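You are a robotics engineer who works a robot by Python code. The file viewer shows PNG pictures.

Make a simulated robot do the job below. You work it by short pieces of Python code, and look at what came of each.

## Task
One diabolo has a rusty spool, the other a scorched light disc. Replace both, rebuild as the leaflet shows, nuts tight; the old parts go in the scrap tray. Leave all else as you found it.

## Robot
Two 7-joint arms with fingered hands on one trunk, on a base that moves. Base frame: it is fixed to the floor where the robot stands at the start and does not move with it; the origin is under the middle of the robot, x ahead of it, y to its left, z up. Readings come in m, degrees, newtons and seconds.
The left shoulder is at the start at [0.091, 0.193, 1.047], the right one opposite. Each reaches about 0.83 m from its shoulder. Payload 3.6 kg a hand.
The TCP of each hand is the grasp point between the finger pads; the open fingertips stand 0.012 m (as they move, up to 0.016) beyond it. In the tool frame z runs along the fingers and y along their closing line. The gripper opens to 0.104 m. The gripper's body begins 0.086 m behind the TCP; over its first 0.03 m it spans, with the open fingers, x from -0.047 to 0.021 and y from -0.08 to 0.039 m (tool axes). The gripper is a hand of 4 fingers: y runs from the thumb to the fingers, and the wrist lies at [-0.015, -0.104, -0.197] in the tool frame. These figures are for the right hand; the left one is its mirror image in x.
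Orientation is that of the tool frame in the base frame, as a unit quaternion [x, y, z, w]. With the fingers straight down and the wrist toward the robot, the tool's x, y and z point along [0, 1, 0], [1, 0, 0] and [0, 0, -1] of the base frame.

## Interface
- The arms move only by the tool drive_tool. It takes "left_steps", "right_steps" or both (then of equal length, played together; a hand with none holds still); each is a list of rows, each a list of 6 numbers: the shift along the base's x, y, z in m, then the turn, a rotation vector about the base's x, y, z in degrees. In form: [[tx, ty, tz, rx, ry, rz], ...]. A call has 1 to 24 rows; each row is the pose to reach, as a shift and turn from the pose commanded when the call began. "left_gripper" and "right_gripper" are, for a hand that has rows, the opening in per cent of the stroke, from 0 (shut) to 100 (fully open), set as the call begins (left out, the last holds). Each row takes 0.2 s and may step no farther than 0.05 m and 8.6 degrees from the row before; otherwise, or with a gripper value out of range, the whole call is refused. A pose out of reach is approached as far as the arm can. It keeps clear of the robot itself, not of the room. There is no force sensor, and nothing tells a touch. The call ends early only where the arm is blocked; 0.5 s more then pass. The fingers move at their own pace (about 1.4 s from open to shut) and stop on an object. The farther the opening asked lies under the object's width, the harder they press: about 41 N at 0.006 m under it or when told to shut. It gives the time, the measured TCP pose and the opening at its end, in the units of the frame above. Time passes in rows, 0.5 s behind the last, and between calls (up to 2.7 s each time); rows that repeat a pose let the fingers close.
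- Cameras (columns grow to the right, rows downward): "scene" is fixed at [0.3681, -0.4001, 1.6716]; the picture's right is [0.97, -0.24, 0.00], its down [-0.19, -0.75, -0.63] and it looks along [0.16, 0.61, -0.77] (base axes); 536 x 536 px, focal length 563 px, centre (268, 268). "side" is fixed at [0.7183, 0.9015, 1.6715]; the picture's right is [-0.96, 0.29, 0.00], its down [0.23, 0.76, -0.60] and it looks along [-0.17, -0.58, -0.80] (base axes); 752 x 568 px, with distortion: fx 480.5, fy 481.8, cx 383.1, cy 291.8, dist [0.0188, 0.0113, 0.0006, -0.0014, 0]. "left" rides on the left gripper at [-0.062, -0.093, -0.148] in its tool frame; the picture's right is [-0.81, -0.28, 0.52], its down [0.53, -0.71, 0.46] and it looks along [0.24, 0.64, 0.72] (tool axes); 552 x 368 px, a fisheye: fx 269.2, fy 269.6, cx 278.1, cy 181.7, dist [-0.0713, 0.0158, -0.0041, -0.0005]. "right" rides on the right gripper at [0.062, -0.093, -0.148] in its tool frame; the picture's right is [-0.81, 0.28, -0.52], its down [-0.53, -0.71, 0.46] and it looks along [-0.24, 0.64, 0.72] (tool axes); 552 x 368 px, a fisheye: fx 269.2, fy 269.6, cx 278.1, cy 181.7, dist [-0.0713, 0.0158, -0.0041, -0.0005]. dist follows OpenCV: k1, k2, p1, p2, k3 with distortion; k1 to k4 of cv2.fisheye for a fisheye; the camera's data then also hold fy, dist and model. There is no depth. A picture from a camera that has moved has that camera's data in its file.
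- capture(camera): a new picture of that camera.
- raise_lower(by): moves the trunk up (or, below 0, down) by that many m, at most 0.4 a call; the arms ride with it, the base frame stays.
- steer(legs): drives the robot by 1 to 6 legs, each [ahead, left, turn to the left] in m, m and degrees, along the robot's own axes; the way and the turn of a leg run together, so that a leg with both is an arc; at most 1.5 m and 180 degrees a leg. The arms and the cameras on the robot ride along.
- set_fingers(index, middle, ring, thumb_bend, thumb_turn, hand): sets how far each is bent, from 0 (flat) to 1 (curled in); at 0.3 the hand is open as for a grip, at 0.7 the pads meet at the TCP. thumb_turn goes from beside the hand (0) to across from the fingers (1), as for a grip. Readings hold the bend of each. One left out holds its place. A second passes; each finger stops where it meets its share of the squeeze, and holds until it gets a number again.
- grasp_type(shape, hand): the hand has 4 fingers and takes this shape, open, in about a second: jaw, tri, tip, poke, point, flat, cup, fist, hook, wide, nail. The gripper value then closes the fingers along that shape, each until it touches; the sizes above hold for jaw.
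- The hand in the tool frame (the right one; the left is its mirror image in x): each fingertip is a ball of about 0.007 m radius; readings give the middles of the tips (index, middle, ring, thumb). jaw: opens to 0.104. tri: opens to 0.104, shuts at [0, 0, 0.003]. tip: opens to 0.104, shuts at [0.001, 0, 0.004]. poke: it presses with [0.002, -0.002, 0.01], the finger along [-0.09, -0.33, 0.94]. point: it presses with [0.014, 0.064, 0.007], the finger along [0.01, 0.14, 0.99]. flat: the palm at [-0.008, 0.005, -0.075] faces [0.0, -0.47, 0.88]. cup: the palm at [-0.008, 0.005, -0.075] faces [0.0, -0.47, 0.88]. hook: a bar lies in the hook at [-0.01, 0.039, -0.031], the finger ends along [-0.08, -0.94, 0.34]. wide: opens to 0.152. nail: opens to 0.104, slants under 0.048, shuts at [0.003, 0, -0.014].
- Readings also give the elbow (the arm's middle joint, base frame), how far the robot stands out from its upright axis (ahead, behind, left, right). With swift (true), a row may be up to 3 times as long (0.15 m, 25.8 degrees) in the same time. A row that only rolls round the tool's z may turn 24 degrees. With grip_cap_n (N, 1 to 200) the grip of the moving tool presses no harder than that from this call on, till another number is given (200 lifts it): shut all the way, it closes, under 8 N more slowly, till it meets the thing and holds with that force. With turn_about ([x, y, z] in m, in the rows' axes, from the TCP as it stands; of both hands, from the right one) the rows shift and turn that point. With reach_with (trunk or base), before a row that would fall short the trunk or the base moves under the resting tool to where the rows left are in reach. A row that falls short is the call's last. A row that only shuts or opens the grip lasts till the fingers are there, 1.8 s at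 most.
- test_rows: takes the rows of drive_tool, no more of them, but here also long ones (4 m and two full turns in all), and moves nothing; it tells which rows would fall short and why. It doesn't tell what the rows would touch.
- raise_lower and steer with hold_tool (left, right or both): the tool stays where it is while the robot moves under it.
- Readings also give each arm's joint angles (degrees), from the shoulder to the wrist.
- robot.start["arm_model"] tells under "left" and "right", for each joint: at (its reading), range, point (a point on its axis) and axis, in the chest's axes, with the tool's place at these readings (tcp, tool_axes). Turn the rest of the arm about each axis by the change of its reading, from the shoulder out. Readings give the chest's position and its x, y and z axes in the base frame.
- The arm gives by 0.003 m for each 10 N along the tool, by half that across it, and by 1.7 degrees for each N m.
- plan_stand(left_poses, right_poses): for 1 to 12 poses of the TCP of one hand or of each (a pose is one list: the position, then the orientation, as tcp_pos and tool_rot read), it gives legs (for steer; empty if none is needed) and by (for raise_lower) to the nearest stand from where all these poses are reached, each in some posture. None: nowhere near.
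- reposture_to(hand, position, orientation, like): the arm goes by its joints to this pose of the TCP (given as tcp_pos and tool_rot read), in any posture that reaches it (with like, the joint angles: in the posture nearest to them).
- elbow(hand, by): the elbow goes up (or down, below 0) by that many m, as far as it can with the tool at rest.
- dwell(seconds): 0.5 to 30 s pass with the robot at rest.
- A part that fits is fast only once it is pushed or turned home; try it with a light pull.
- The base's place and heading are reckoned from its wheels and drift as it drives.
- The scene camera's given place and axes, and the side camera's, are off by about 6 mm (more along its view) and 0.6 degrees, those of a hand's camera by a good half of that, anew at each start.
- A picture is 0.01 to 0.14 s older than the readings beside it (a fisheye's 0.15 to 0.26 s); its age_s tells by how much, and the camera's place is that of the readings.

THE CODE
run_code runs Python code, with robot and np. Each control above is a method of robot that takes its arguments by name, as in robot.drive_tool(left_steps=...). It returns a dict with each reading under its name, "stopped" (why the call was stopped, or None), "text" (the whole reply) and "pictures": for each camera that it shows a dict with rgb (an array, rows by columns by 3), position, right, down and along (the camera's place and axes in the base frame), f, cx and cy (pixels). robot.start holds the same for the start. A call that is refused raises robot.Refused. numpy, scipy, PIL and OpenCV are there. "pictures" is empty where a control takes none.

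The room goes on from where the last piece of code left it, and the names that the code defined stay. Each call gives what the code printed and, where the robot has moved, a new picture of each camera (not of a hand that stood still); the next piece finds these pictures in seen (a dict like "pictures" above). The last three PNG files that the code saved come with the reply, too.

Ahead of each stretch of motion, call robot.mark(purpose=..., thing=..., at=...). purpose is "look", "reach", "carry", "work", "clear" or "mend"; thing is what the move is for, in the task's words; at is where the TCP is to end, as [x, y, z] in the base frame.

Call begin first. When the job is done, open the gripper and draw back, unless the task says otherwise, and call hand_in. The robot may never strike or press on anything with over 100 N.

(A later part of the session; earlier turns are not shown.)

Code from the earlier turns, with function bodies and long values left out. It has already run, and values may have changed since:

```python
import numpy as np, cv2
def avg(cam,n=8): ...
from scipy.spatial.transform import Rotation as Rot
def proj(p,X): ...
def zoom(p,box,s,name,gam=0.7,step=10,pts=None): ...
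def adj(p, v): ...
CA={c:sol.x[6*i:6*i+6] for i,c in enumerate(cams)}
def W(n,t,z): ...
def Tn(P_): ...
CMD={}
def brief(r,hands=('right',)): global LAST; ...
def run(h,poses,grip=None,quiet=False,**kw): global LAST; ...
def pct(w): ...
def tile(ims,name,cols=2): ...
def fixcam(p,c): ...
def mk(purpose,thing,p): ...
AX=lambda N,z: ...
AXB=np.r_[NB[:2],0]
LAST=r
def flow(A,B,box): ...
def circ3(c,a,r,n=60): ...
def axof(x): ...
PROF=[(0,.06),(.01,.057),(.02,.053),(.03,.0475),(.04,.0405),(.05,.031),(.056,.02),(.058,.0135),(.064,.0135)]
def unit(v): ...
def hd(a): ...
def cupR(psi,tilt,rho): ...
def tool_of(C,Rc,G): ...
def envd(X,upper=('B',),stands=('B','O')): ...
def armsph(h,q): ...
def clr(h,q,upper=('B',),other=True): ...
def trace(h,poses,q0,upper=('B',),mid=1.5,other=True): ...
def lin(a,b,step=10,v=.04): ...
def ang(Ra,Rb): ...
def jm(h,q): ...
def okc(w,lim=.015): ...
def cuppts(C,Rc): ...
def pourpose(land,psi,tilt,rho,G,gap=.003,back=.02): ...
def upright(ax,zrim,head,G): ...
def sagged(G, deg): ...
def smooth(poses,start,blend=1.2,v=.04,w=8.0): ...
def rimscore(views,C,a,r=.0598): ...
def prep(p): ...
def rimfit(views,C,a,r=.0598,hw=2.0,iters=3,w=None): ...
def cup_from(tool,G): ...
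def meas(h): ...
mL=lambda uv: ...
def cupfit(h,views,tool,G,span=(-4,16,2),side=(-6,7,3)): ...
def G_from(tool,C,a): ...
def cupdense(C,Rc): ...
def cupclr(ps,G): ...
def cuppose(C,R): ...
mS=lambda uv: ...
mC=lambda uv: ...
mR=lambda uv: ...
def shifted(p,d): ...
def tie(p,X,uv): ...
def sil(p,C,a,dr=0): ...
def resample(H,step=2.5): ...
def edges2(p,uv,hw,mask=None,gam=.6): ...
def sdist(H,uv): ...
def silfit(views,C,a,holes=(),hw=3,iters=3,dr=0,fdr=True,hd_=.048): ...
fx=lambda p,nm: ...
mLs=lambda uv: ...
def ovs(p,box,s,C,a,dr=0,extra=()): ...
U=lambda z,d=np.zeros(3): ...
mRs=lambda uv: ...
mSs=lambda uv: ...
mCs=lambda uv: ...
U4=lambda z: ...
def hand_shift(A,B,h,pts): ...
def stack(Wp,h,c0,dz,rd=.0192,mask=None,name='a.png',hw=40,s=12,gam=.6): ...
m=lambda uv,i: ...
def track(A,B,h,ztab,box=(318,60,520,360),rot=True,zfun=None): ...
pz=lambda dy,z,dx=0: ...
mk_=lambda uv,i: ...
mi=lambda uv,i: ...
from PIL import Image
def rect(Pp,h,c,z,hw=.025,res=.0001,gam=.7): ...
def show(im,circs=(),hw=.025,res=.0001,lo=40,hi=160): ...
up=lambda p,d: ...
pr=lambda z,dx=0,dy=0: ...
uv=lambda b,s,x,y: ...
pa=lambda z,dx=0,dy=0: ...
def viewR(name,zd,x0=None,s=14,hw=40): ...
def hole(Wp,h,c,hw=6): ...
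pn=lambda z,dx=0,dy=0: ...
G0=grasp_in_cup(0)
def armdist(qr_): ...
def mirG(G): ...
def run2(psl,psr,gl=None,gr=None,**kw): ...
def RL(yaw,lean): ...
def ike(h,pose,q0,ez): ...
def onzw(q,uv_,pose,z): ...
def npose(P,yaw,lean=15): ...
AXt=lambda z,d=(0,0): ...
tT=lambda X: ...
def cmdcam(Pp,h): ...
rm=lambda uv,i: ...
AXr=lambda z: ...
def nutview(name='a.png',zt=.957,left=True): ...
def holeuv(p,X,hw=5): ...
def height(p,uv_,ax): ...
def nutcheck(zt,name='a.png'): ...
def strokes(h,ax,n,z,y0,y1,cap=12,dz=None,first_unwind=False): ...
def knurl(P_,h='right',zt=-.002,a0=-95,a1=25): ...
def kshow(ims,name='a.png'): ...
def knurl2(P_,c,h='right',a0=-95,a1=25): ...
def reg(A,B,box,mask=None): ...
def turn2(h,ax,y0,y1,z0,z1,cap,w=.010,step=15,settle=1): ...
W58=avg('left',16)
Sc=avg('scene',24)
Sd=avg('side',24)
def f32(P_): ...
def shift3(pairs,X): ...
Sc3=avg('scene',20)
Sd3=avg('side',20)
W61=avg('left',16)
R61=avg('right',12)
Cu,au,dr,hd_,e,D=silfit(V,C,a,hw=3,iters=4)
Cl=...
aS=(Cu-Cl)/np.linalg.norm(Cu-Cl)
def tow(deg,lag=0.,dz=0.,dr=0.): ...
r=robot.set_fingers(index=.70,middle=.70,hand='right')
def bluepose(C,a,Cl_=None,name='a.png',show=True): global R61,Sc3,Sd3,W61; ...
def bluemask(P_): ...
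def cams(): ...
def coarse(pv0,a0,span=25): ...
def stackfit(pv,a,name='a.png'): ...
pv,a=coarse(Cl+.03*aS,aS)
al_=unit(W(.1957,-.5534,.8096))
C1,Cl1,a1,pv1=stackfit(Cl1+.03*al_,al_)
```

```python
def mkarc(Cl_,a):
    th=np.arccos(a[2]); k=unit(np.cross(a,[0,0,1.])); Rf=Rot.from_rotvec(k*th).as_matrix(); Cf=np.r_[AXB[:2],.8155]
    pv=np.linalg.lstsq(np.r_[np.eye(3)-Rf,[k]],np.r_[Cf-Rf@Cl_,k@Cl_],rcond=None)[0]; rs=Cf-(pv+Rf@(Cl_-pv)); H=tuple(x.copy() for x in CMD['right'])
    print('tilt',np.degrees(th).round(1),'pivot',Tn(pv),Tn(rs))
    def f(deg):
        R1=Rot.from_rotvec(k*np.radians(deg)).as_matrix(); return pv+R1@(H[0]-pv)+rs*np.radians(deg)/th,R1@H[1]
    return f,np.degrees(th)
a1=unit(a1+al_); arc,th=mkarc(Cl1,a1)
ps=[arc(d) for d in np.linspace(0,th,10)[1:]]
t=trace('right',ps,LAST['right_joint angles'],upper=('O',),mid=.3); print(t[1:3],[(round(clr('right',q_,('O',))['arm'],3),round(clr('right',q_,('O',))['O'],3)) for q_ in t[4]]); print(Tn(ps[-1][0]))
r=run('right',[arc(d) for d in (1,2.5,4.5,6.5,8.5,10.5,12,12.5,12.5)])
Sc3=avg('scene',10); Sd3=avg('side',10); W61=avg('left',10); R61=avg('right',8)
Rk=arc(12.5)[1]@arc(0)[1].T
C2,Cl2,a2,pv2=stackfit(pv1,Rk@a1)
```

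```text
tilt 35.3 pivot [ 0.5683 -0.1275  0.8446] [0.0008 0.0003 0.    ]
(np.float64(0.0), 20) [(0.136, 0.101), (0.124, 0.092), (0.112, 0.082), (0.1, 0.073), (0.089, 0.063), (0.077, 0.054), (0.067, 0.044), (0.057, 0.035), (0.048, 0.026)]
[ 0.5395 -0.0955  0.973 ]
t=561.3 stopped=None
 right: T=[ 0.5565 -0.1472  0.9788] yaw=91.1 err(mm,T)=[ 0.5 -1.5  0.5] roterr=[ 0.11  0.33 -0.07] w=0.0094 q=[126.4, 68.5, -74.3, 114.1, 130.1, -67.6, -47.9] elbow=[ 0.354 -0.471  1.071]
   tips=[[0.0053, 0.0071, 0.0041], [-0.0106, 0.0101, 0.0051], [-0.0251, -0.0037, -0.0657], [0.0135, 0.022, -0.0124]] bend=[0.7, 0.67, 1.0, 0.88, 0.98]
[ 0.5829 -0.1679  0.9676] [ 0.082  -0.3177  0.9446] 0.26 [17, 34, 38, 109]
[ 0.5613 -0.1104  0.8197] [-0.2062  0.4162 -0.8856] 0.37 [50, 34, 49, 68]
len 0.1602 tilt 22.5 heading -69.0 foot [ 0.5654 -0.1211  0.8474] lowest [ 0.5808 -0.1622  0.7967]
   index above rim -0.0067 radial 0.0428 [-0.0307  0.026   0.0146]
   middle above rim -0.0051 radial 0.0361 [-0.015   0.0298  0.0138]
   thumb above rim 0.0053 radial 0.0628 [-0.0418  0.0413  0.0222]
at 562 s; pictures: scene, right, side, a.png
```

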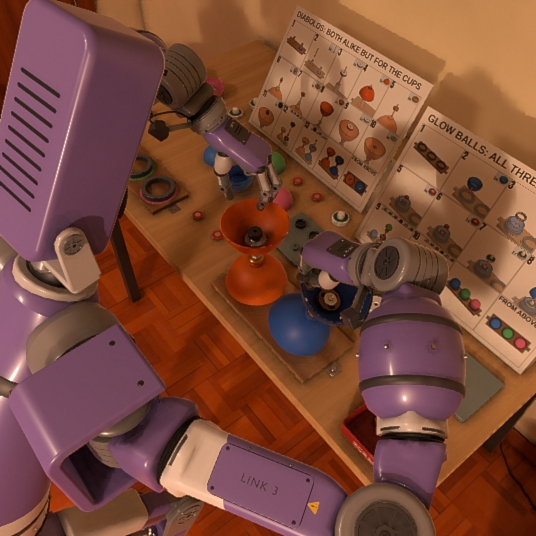

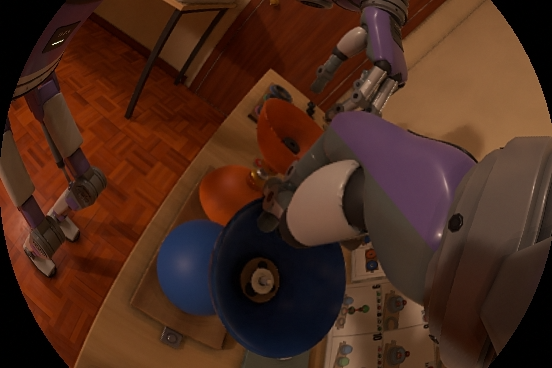

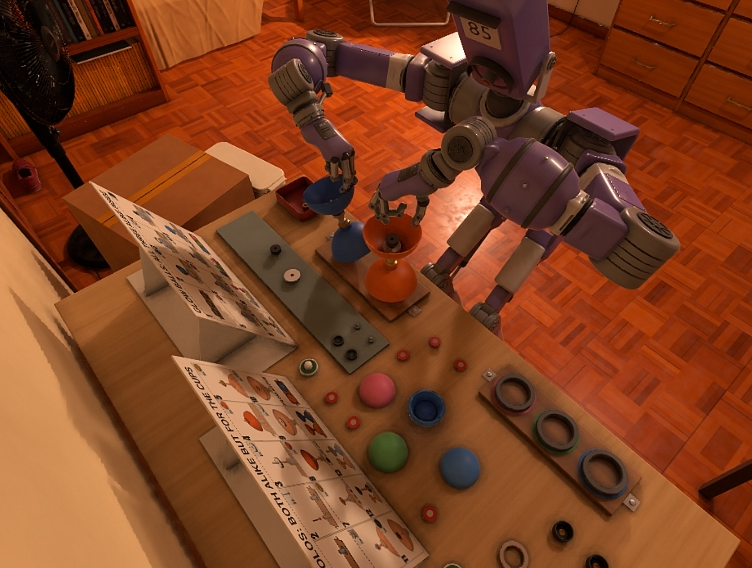

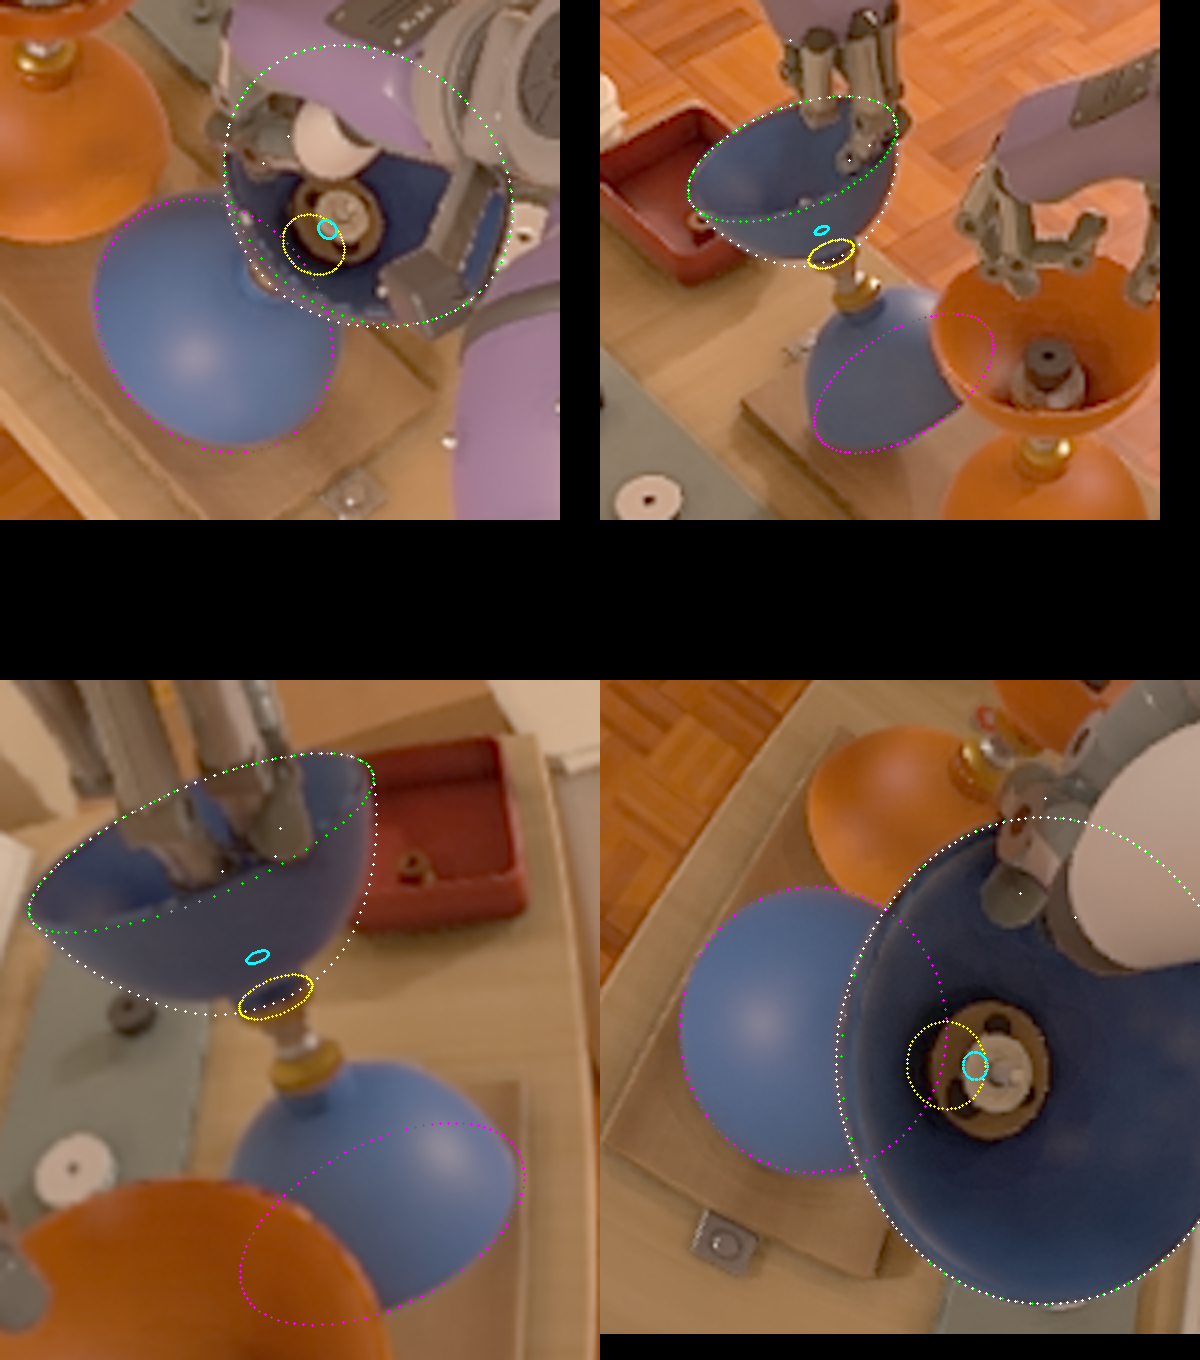

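```python
arc,th=mkarc(Cl2,a2)
dn=lambda p,d:(p[0]-[0,0,d],p[1])
r=run('right',[dn(arc(d),z) for d,z in ((1,.0005),(3,.001),(5.5,.0015),(8,.0015),(10.5,.0015),(13,.0015),(14.5,.0015),(14.5,.0015))])
Sc3=avg('scene',10); Sd3=avg('side',10); W61=avg('left',10); R61=avg('right',8)
Rk=arc(14.5)[1]@arc(0)[1].T
C3,Cl3,a3,pv3=stackfit(pv2,Rk@a2)
```

```text
tilt 22.5 pivot [ 0.5671 -0.1257  0.8473] [ 0.0014  0.0005 -0.    ]
t=563.7 stopped=None
 right: T=[ 0.5449 -0.1142  0.977 ] yaw=91.6 err(mm,T)=[-0.3  0.1  0.7] roterr=[ 0.14 -0.01 -0.11] w=0.009 q=[133.4, 60.2, -76.1, 121.7, 115.3, -70.6, -31.4] elbow=[ 0.3844 -0.4464  1.0898]
   tips=[[0.0056, 0.0059, 0.0044], [-0.0114, 0.008, 0.0041], [-0.0251, -0.0037, -0.0657], [0.0142, 0.022, -0.0118]] bend=[0.7, 0.69, 1.0, 0.87, 0.98]
[ 0.5723 -0.1393  0.9719] [-0.0213 -0.0809  0.9965] 0.32 [9, 39, 41, 113]
[ 0.5654 -0.1176  0.8168] [-0.0323  0.1132 -0.993 ] 0.3 [48, 29, 44, 35]
len 0.1568 tilt 8.3 heading -72.0 foot [ 0.5667 -0.1218  0.8465] lowest [ 0.5834 -0.1742  0.8081]
   index above rim -0.0059 radial 0.0442 [-0.0321  0.0299  0.0056]
   middle above rim -0.0028 radial 0.0369 [-0.0156  0.033   0.0053]
   thumb above rim 0.0054 radial 0.0655 [-0.0441  0.0476  0.0086]
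at 564 s; pictures: scene, right, side, a.png
```

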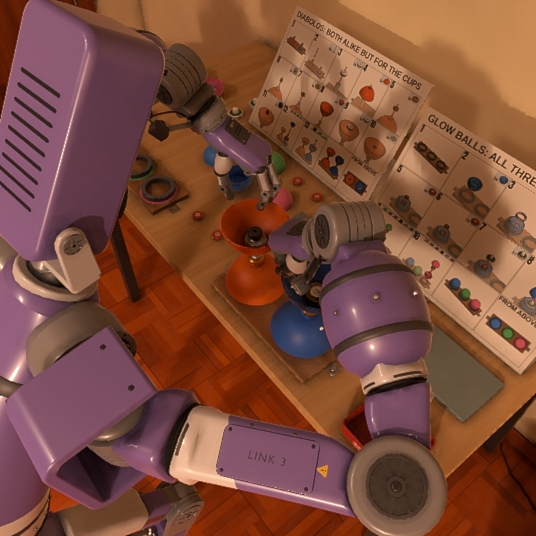

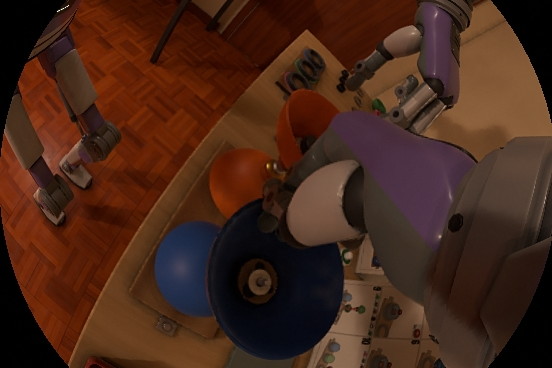

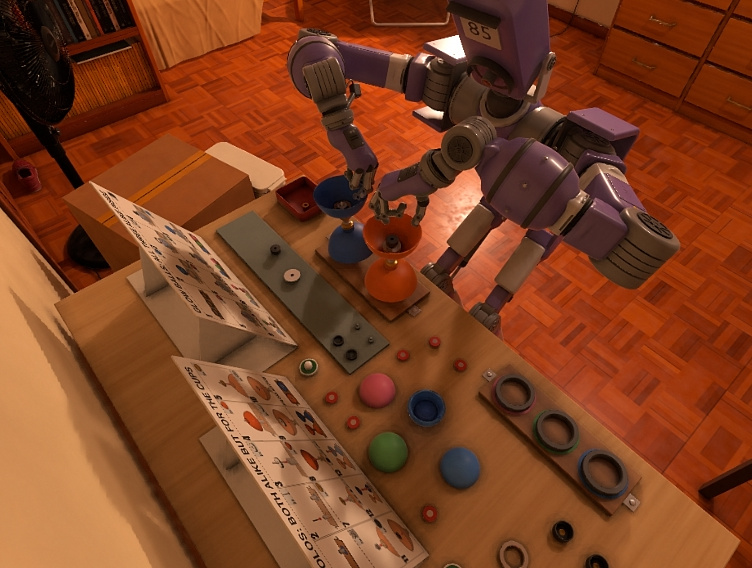

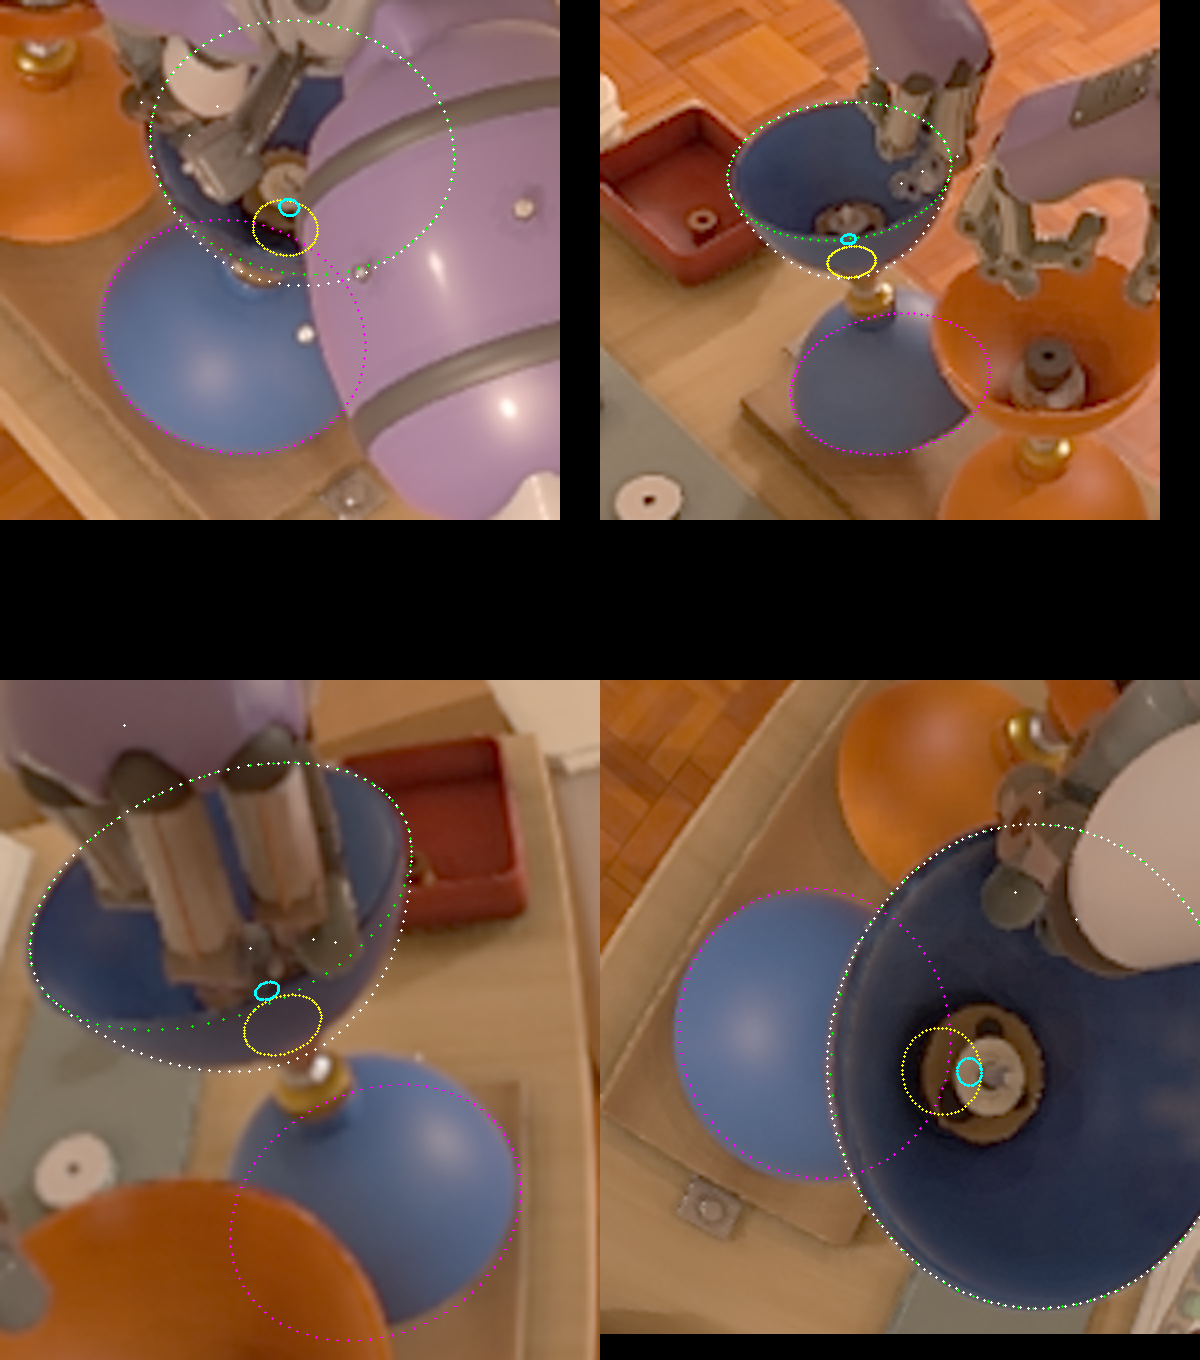

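```python
arc,th=mkarc(Cl3,a3)
r=run('right',[arc(d) for d in (1,2.5,4.5,6.2,7.5,th,th,th)])
Sc3=avg('scene',10); Sd3=avg('side',16); W61=avg('left',16); R61=avg('right',8)
C4,Cl4,a4,pv4=stackfit(pv3,np.array([0,0,1.]))
print('lower cup vs before',flow(W58,W61,(380,140,412,200)),flow(Sd,Sd3,(323,238,360,267)),'spacer',flow(Sd,Sd3,(341,222,357,235)))
```

```text
tilt 8.3 pivot [ 0.5686 -0.1277  0.8409] [ 0.0004  0.0001 -0.    ]
t=565.4 stopped=None
 right: T=[ 0.5392 -0.0974  0.973 ] yaw=91.5 err(mm,T)=[-0.5 -1.8  1. ] roterr=[-0.17  0.05  0.02] w=0.009 q=[138.4, 53.7, -79.5, 124.2, 109.0, -73.8, -22.8] elbow=[ 0.4118 -0.4259  1.1132]
   tips=[[0.0056, 0.0059, 0.0044], [-0.0106, 0.0067, 0.0025], [-0.0251, -0.0037, -0.0657], [0.0142, 0.022, -0.0118]] bend=[0.7, 0.7, 1.0, 0.87, 0.98]
[ 0.5672 -0.1205  0.973 ] [-0.0378  0.0433  0.9984] 0.24 [11, 38, 44, 115]
[ 0.5657 -0.1241  0.8163] [-0.0499 -0.0431 -0.9978] 0.24 [44, 32, 32, 74]
len 0.1568 tilt 1.4 heading 68.0 foot [ 0.566  -0.1234  0.8463] lowest [ 0.5907 -0.0695  0.8148]
   index above rim -0.006 radial 0.043 [-0.0327  0.028  -0.0003]
   middle above rim -0.001 radial 0.0345 [-0.0173  0.0299 -0.0005]
   thumb above rim 0.0056 radial 0.064 [-0.0449  0.0457 -0.0006]
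lower cup vs before [ 0.18 -0.78] [0.06 0.11] spacer [-0.74  0.09]
at 565 s; pictures: scene, right, side, a.png
```

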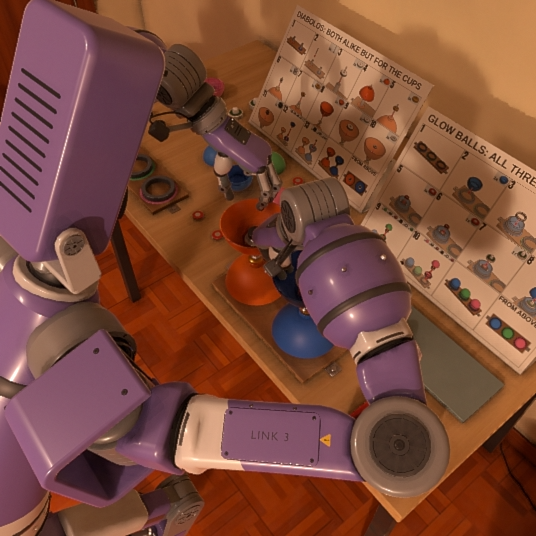

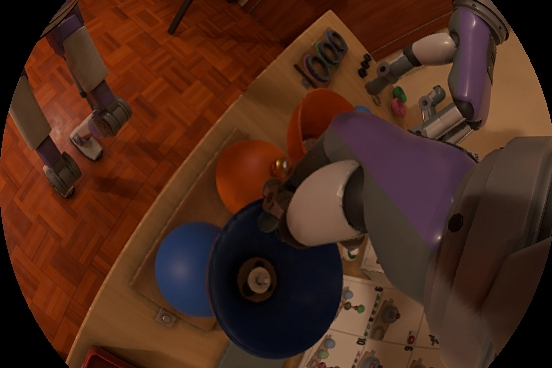

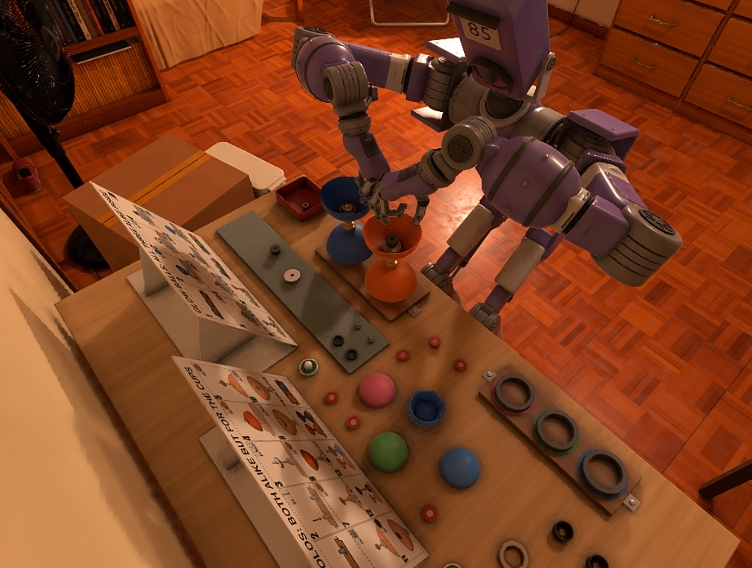

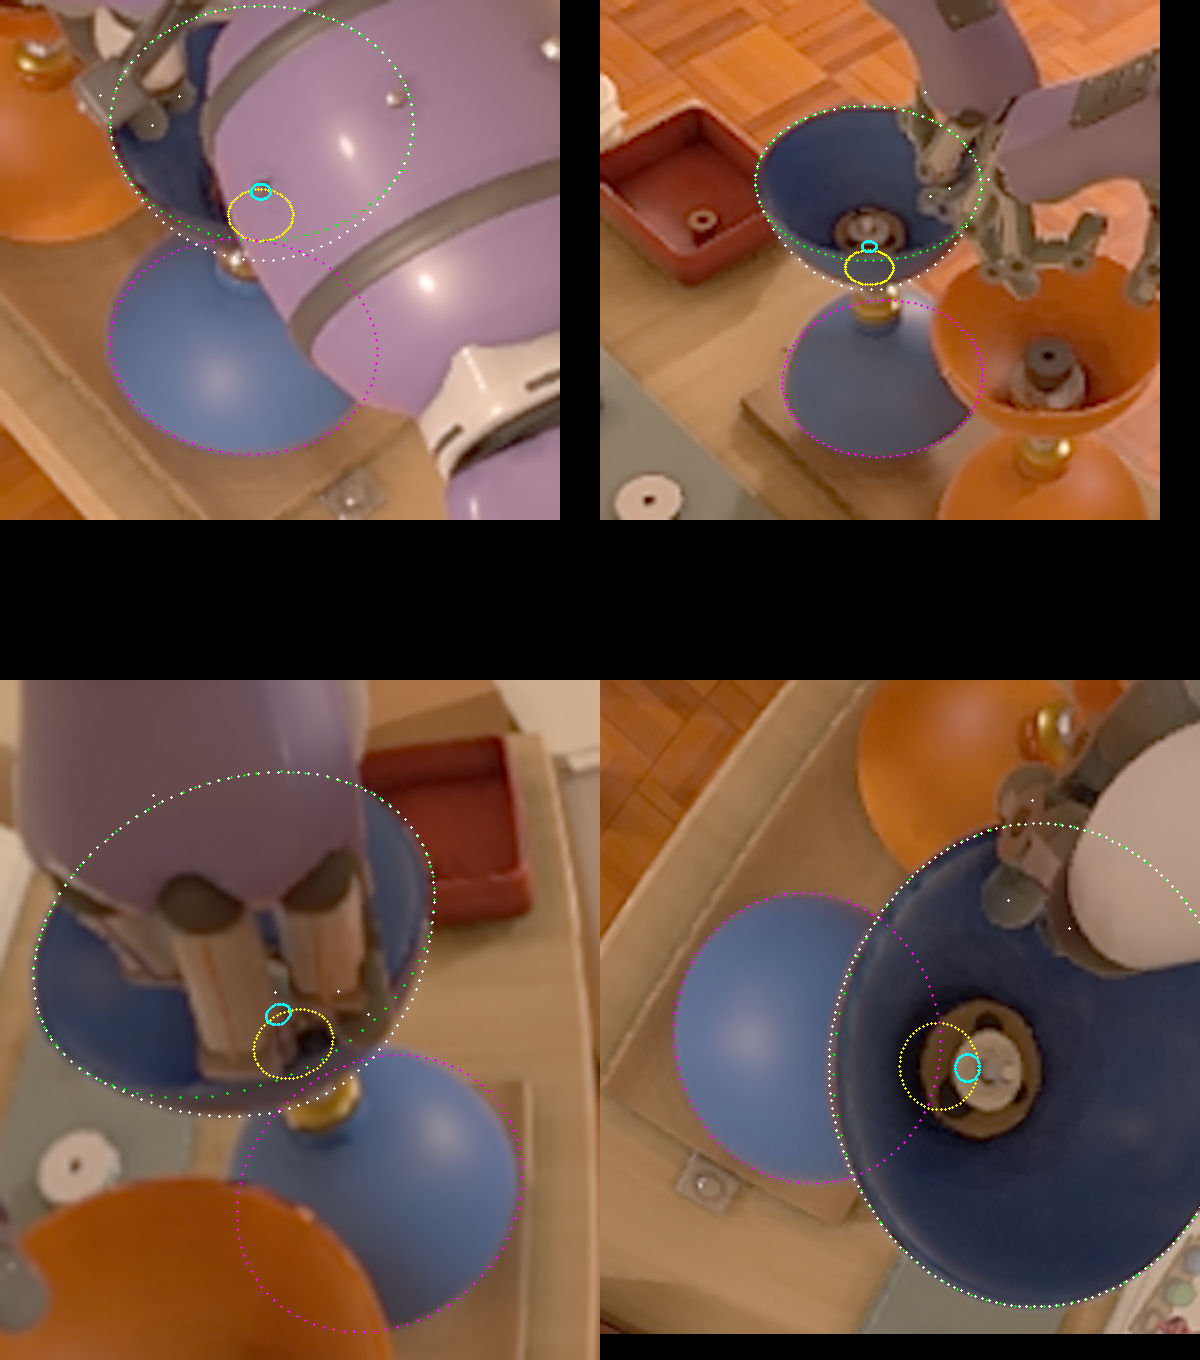

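```python
import inspect
Sc4=avg('scene');Sd4=avg('side');W62=avg('left');R62=avg('right')
tile([zoom(Sc4,(245,245,385,375),4,None),zoom(Sd4,(280,150,420,280),4,None),zoom(W62,(280,40,430,210),4,None),zoom(R62,(130,150,330,368),3,None)],'a.png')
Image.fromarray(Sc4['rgb']).resize((1072,1072)).save('b.png')
brief(LAST) if 'r' in inspect.signature(brief).parameters else None
```

```text
t=565.4 stopped=None
 right: T=[ 0.5392 -0.0974  0.973 ] yaw=91.5 err(mm,T)=[-0.5 -1.8  1. ] roterr=[-0.17  0.05  0.02] w=0.009 q=[138.4, 53.7, -79.5, 124.2, 109.0, -73.8, -22.8] elbow=[ 0.4118 -0.4259  1.1132]
   tips=[[0.0056, 0.0059, 0.0044], [-0.0106, 0.0067, 0.0025], [-0.0251, -0.0037, -0.0657], [0.0142, 0.022, -0.0118]] bend=[0.7, 0.7, 1.0, 0.87, 0.98]
at 565 s; pictures: a.png, b.png
```

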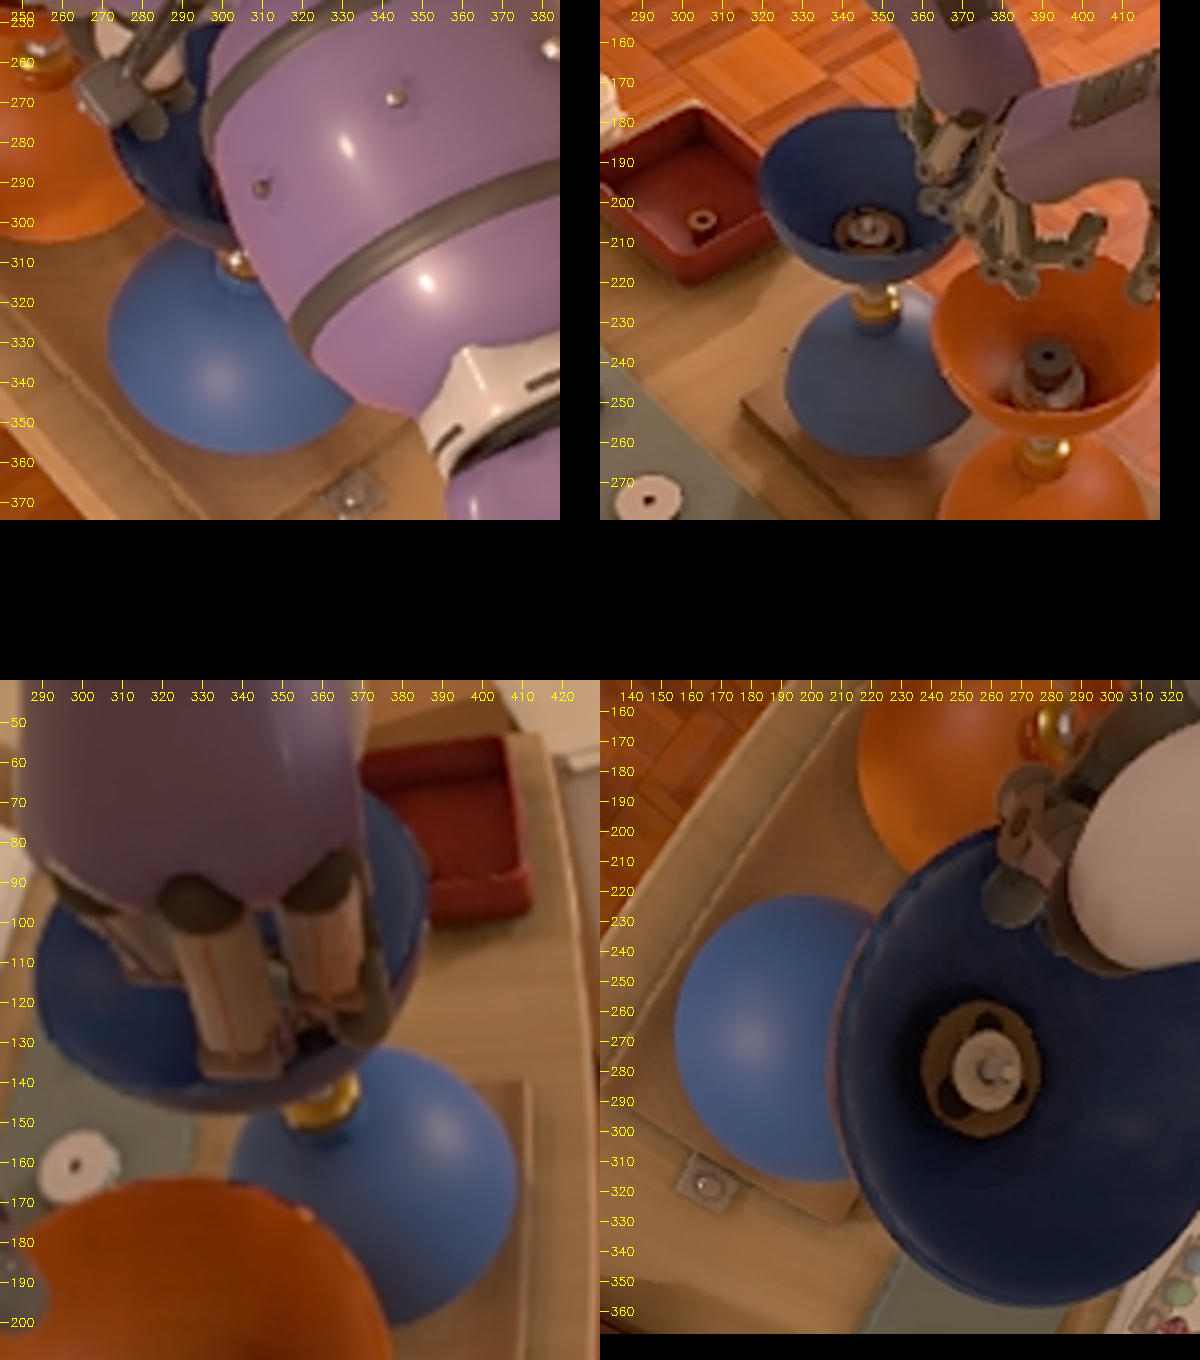

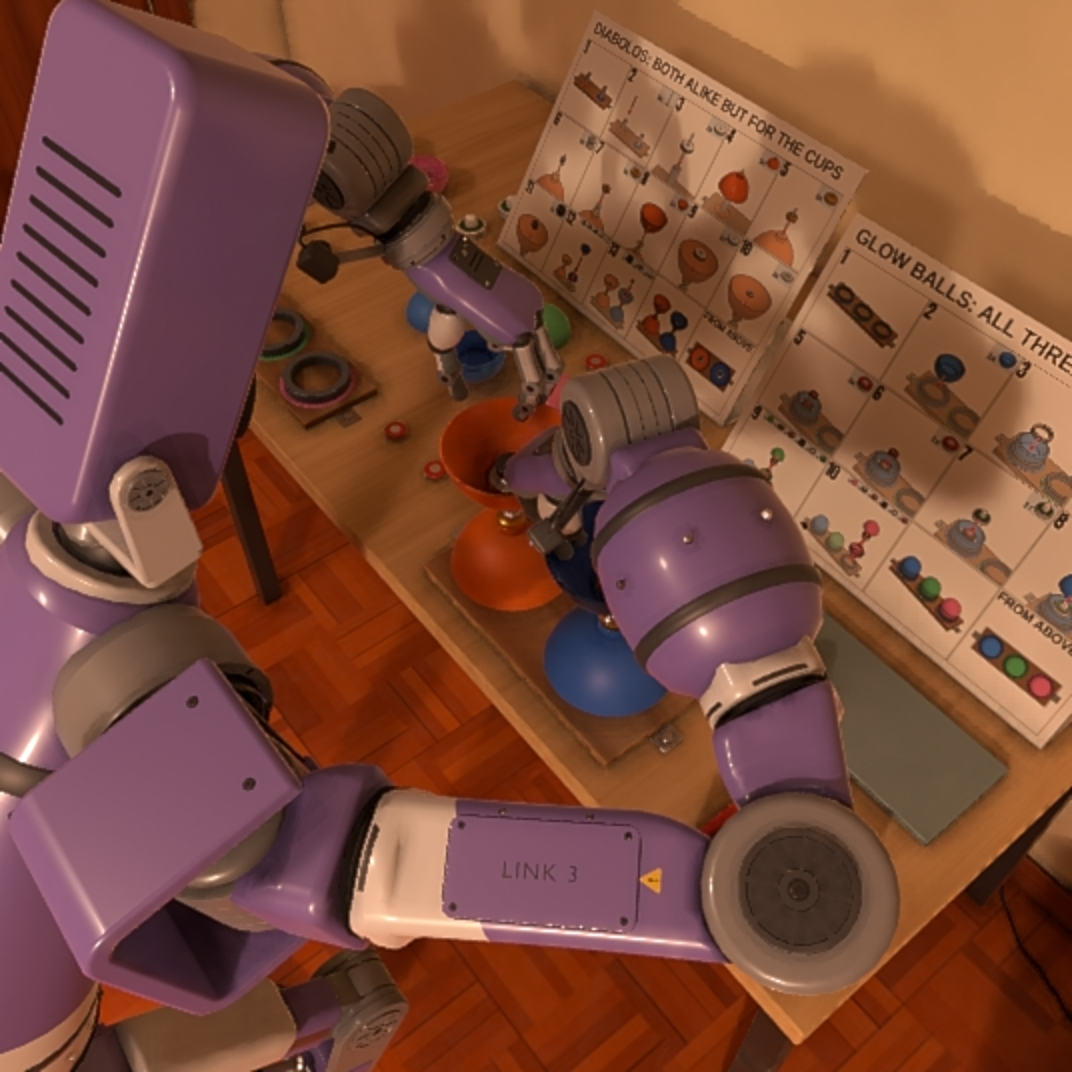

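```python
print(flow(Sc,Sc4,(268,305,318,362)), flow(Sc,Sc4,(275,340,320,362)),flow(Sc,Sc4,(266,305,290,350)))
print(flow(Sd,Sd4,(322,235,365,268)), flow(Sd,Sd4,(340,220,357,233)), flow(Sd,Sd4,(316,175,350,222)))
print(flow(W58,W62,(345,170,412,205)),flow(W58,W62,(385,135,412,190)))
tile([zoom(Sc,(255,265,355,365),5,None),zoom(Sc4,(255,265,355,365),5,None),zoom(Sd,(305,170,405,270),5,None),zoom(Sd4,(305,170,405,270),5,None),zoom(W58,(320,110,420,210),5,None),zoom(W62,(320,110,420,210),5,None)],'a.png')
pt,Rt=meas('right'); tips=np.array([pt+Rt@np.array(t_) for t_ in LAST['right_fingertips']])
for t_ in tips: print(Tn(t_), np.linalg.norm((t_-AX(AXB,0))[:2]))
```

```text
[0.06 0.05] [ 0.12 -0.18] [ 0.07 -0.09]
[0.05 0.1 ] [-0.76  0.12] [-0.02 -0.03]
[0.08 0.03] [ 0.16 -0.8 ]
[ 0.5344 -0.0926  0.9667] 0.04308510264839607
[ 0.5499 -0.0906  0.9715] 0.0347804517522124
[ 0.551  -0.0889  1.0419] 0.035732626421837
[ 0.5224 -0.0746  0.978 ] 0.06421581780910106
at 565 s; pictures: a.png
```

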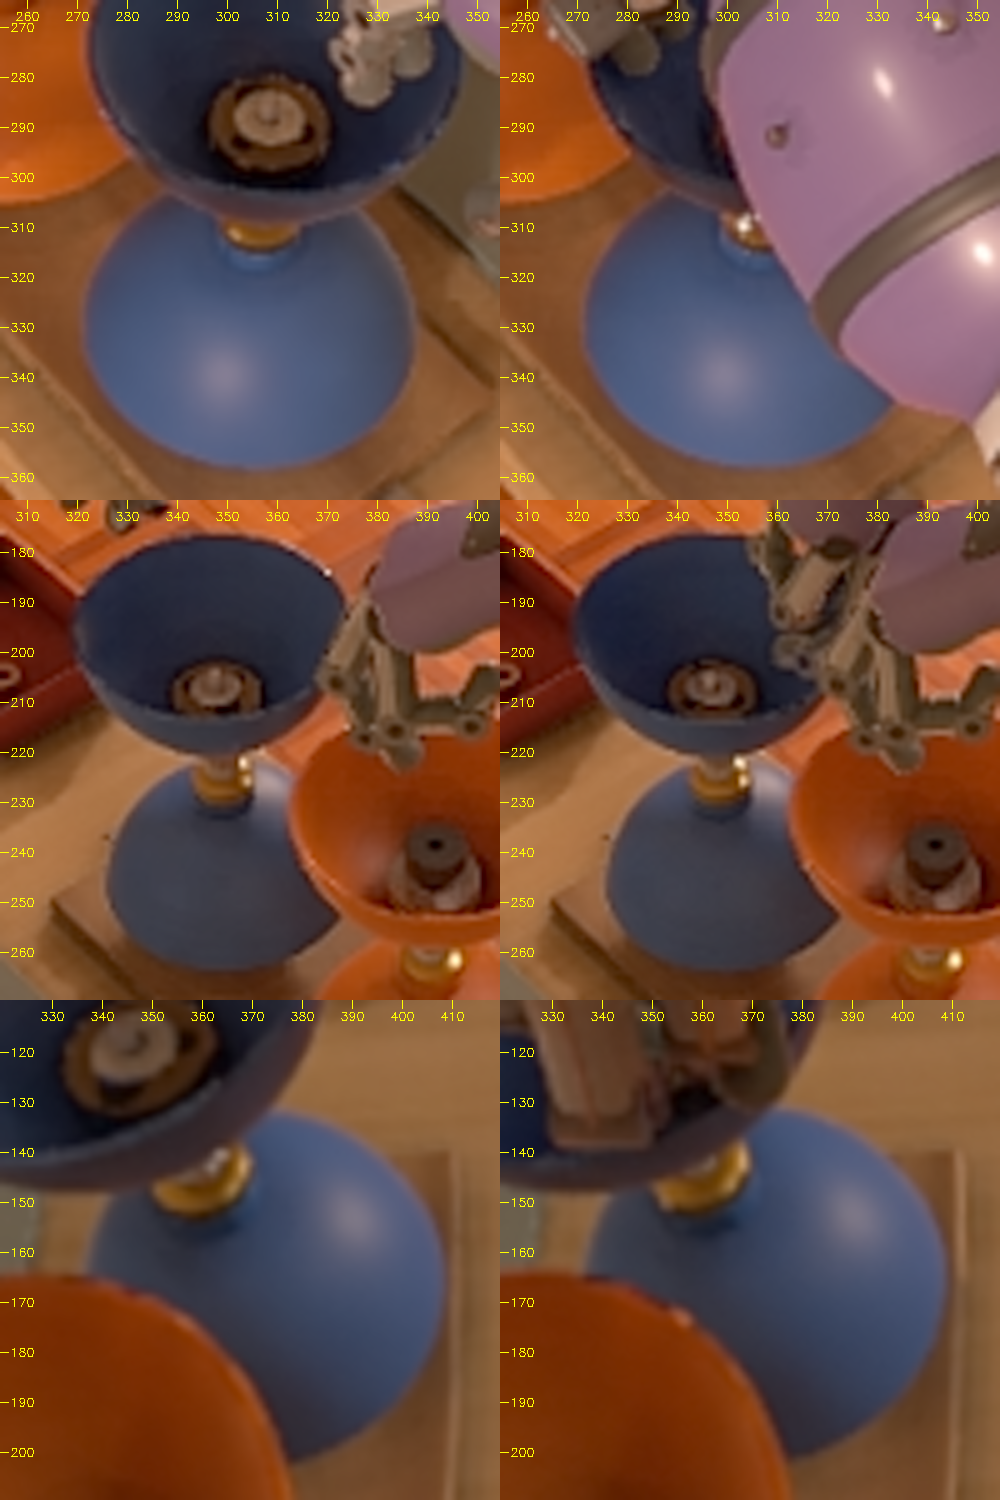

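```python
h='right'; p0,R0=CMD[h]
out=unit((tips[3]-AX(AXB,tips[3][2])))
p1=p0+.0015*out+[0,0,.008]; p2=p0+.0015*out+[0,0,.034]
mk('clear','blue diabolo',p2)
r=run(h,smooth([(p1,R0,.005),(p2,R0,.015)],CMD[h],blend=1.0)+[(p2,R0)],grip_cap_n=12)
Sc5=avg('scene');Sd5=avg('side');W63=avg('left');R63=avg('right')
print(flow(Sc,Sc5,(268,305,318,362)), flow(Sc,Sc5,(275,340,320,362)),flow(Sc,Sc5,(266,305,290,350)))
print(flow(Sd,Sd5,(322,235,365,268)), flow(Sd,Sd5,(340,220,357,233)), flow(Sd,Sd5,(316,175,350,222)),flow(Sd,Sd5,(338,200,360,215)))
print(flow(W58,W63,(345,170,412,205)),flow(W58,W63,(385,135,412,190)),flow(W58,W63,(348,135,372,158)),flow(W58,W63,(330,110,366,135)))
tile([zoom(Sc,(255,265,355,365),5,None),zoom(Sc5,(255,265,355,365),5,None),zoom(Sd,(305,170,405,270),5,None),zoom(Sd5,(305,170,405,270),5,None),zoom(W58,(320,100,420,210),5,None),zoom(W63,(320,100,420,210),5,None)],'a.png')
```

```text
t=566.8 stopped=None
 right: T=[ 0.5388 -0.0932  1.0063] yaw=91.5 err(mm,T)=[0.2 1.4 0.3] roterr=[-0.15  0.16  0.01] w=0.0089 q=[141.4, 51.7, -76.5, 121.0, 112.9, -77.6, -22.3] elbow=[ 0.4154 -0.4187  1.125 ]
   tips=[[0.0056, 0.0059, 0.0044], [-0.0106, 0.0067, 0.0025], [-0.0251, -0.0037, -0.0657], [0.0142, 0.022, -0.0118]] bend=[0.7, 0.7, 1.0, 0.87, 0.98]
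[ 0.28 -0.01] [ 0.2  -0.06] [0.34 0.  ]
[0.02 0.09] [-0.01  0.1 ] [0.05 0.09] [-0.15  0.04]
[0.07 0.08] [ 0.1  -0.72] [ 0.09 -0.06] [0.14 0.04]
at 567 s; pictures: scene, right, side, a.png
```

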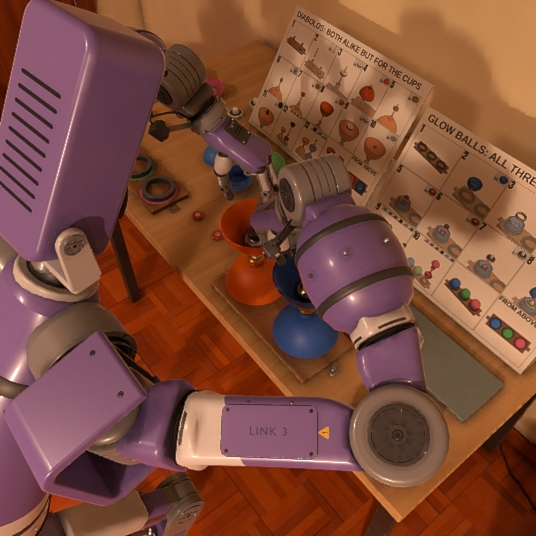

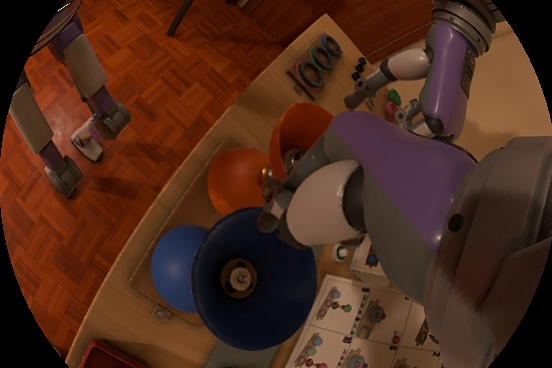

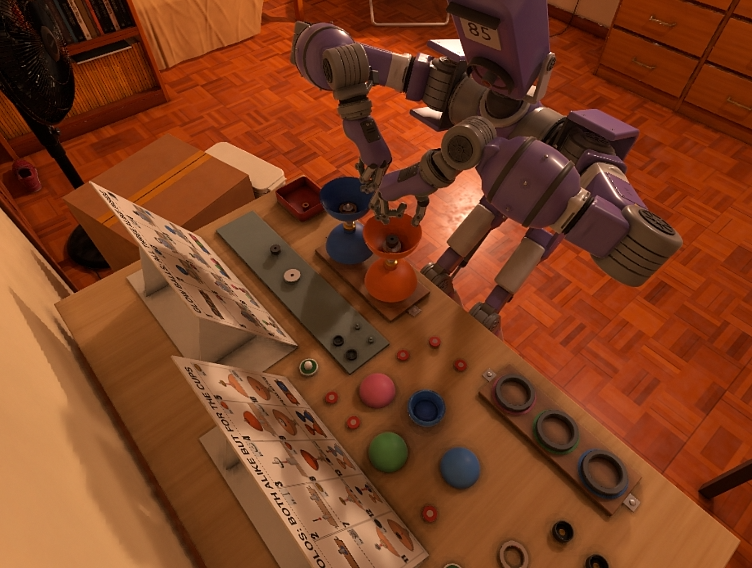

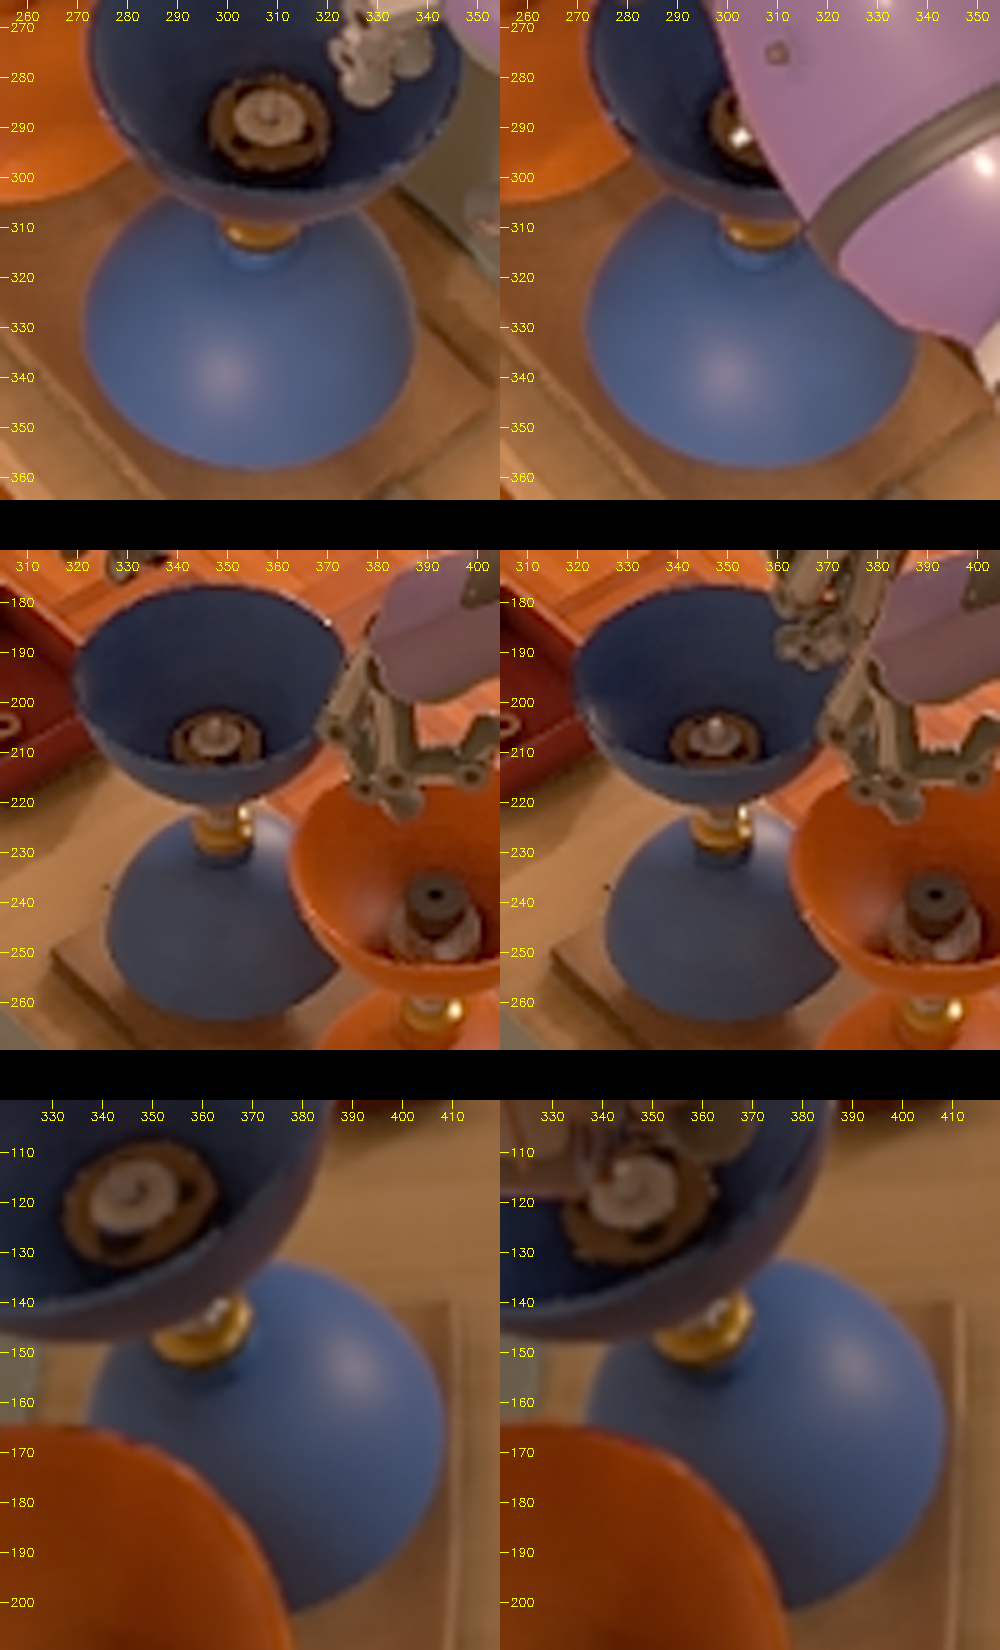

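```python
g=upright(AXB,.974,-90,G0); pre=(g[0]-.04*g[1][:,2],g[1])
print(Tn(g[0]),Tn(pre[0]),ang(g[1],CMD['right'][1]))
ps=smooth([(pre[0]+[0,0,.004],pre[1],.028),(g[0],g[1],.012)],CMD['right'],blend=1.2)+[g,g]
print(len(ps)); print(trace('right',ps,LAST['right_joint angles'],upper=())[:4])
mk('reach','upper cup of the blue diabolo',g[0])
# first part only: up to the pose above the wall, so the thumb can be seen to have uncrossed
r=run('right',ps[:5],grip=pct(.036),grip_cap_n=15)
tp=np.array(r['right_fingertips'])
if tp[3,1]<-.015 and tp[0,1]>.015 and tp[1,1]>.015:
    r=run('right',ps[5:],grip_cap_n=15)
Sc5=avg('scene');Sd5=avg('side');W63=avg('left');R63=avg('right')
tile([zoom(Sc5,(255,255,375,375),5,None),zoom(Sd5,(295,150,415,270),5,None),zoom(W63,(280,40,430,190),4,None),zoom(R63,(150,100,350,300),3,None)],'a.png')
```

```text
[ 0.5669 -0.1748  0.9592] [ 0.5669 -0.1911  0.9957] 35.33441576967885
12
(array([103.6303,  70.7561, -56.6407, 106.441 , 138.2403, -70.1668, -59.7298]), np.float64(0.0), 22, {'table': 0.173, 'B': 0.039, 'O': 0.112, 'leaf': 0.252, 'tray': 0.166, 'balls': 0.365, 'arm': 0.055})
t=568.4 stopped=None
 right: T=[ 0.5649 -0.1816  1.0004] yaw=90.5 err(mm,T)=[0.6 0.3 0.4] roterr=[0.14 0.02 0.08] w=0.0337 q=[121.3, 71.7, -69.4, 105.3, 141.0, -72.4, -57.4] elbow=[ 0.3325 -0.4761  1.059 ]
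   tips=[[0.0085, 0.025, 0.0036], [-0.0088, 0.025, 0.0043], [-0.0248, -0.0071, -0.0565], [0.0001, -0.0263, 0.003]] bend=[0.56, 0.56, 0.95, 0.57, 1.0]
t=569.9 stopped=None
 right: T=[ 0.5692 -0.1738  0.9598] yaw=90.1 err(mm,T)=[2.3 1.  0.6] roterr=[-0.26 -0.1   0.04] w=0.0337 q=[119.3, 72.5, -74.9, 106.0, 143.5, -67.4, -63.8] elbow=[ 0.3301 -0.477   1.051 ]
   tips=[[0.0085, 0.025, 0.0036], [-0.0088, 0.025, 0.0043], [-0.0248, -0.0071, -0.0565], [0.0001, -0.0263, 0.003]] bend=[0.56, 0.56, 0.95, 0.57, 1.0]
at 570 s; pictures: scene, right, side, a.png
```

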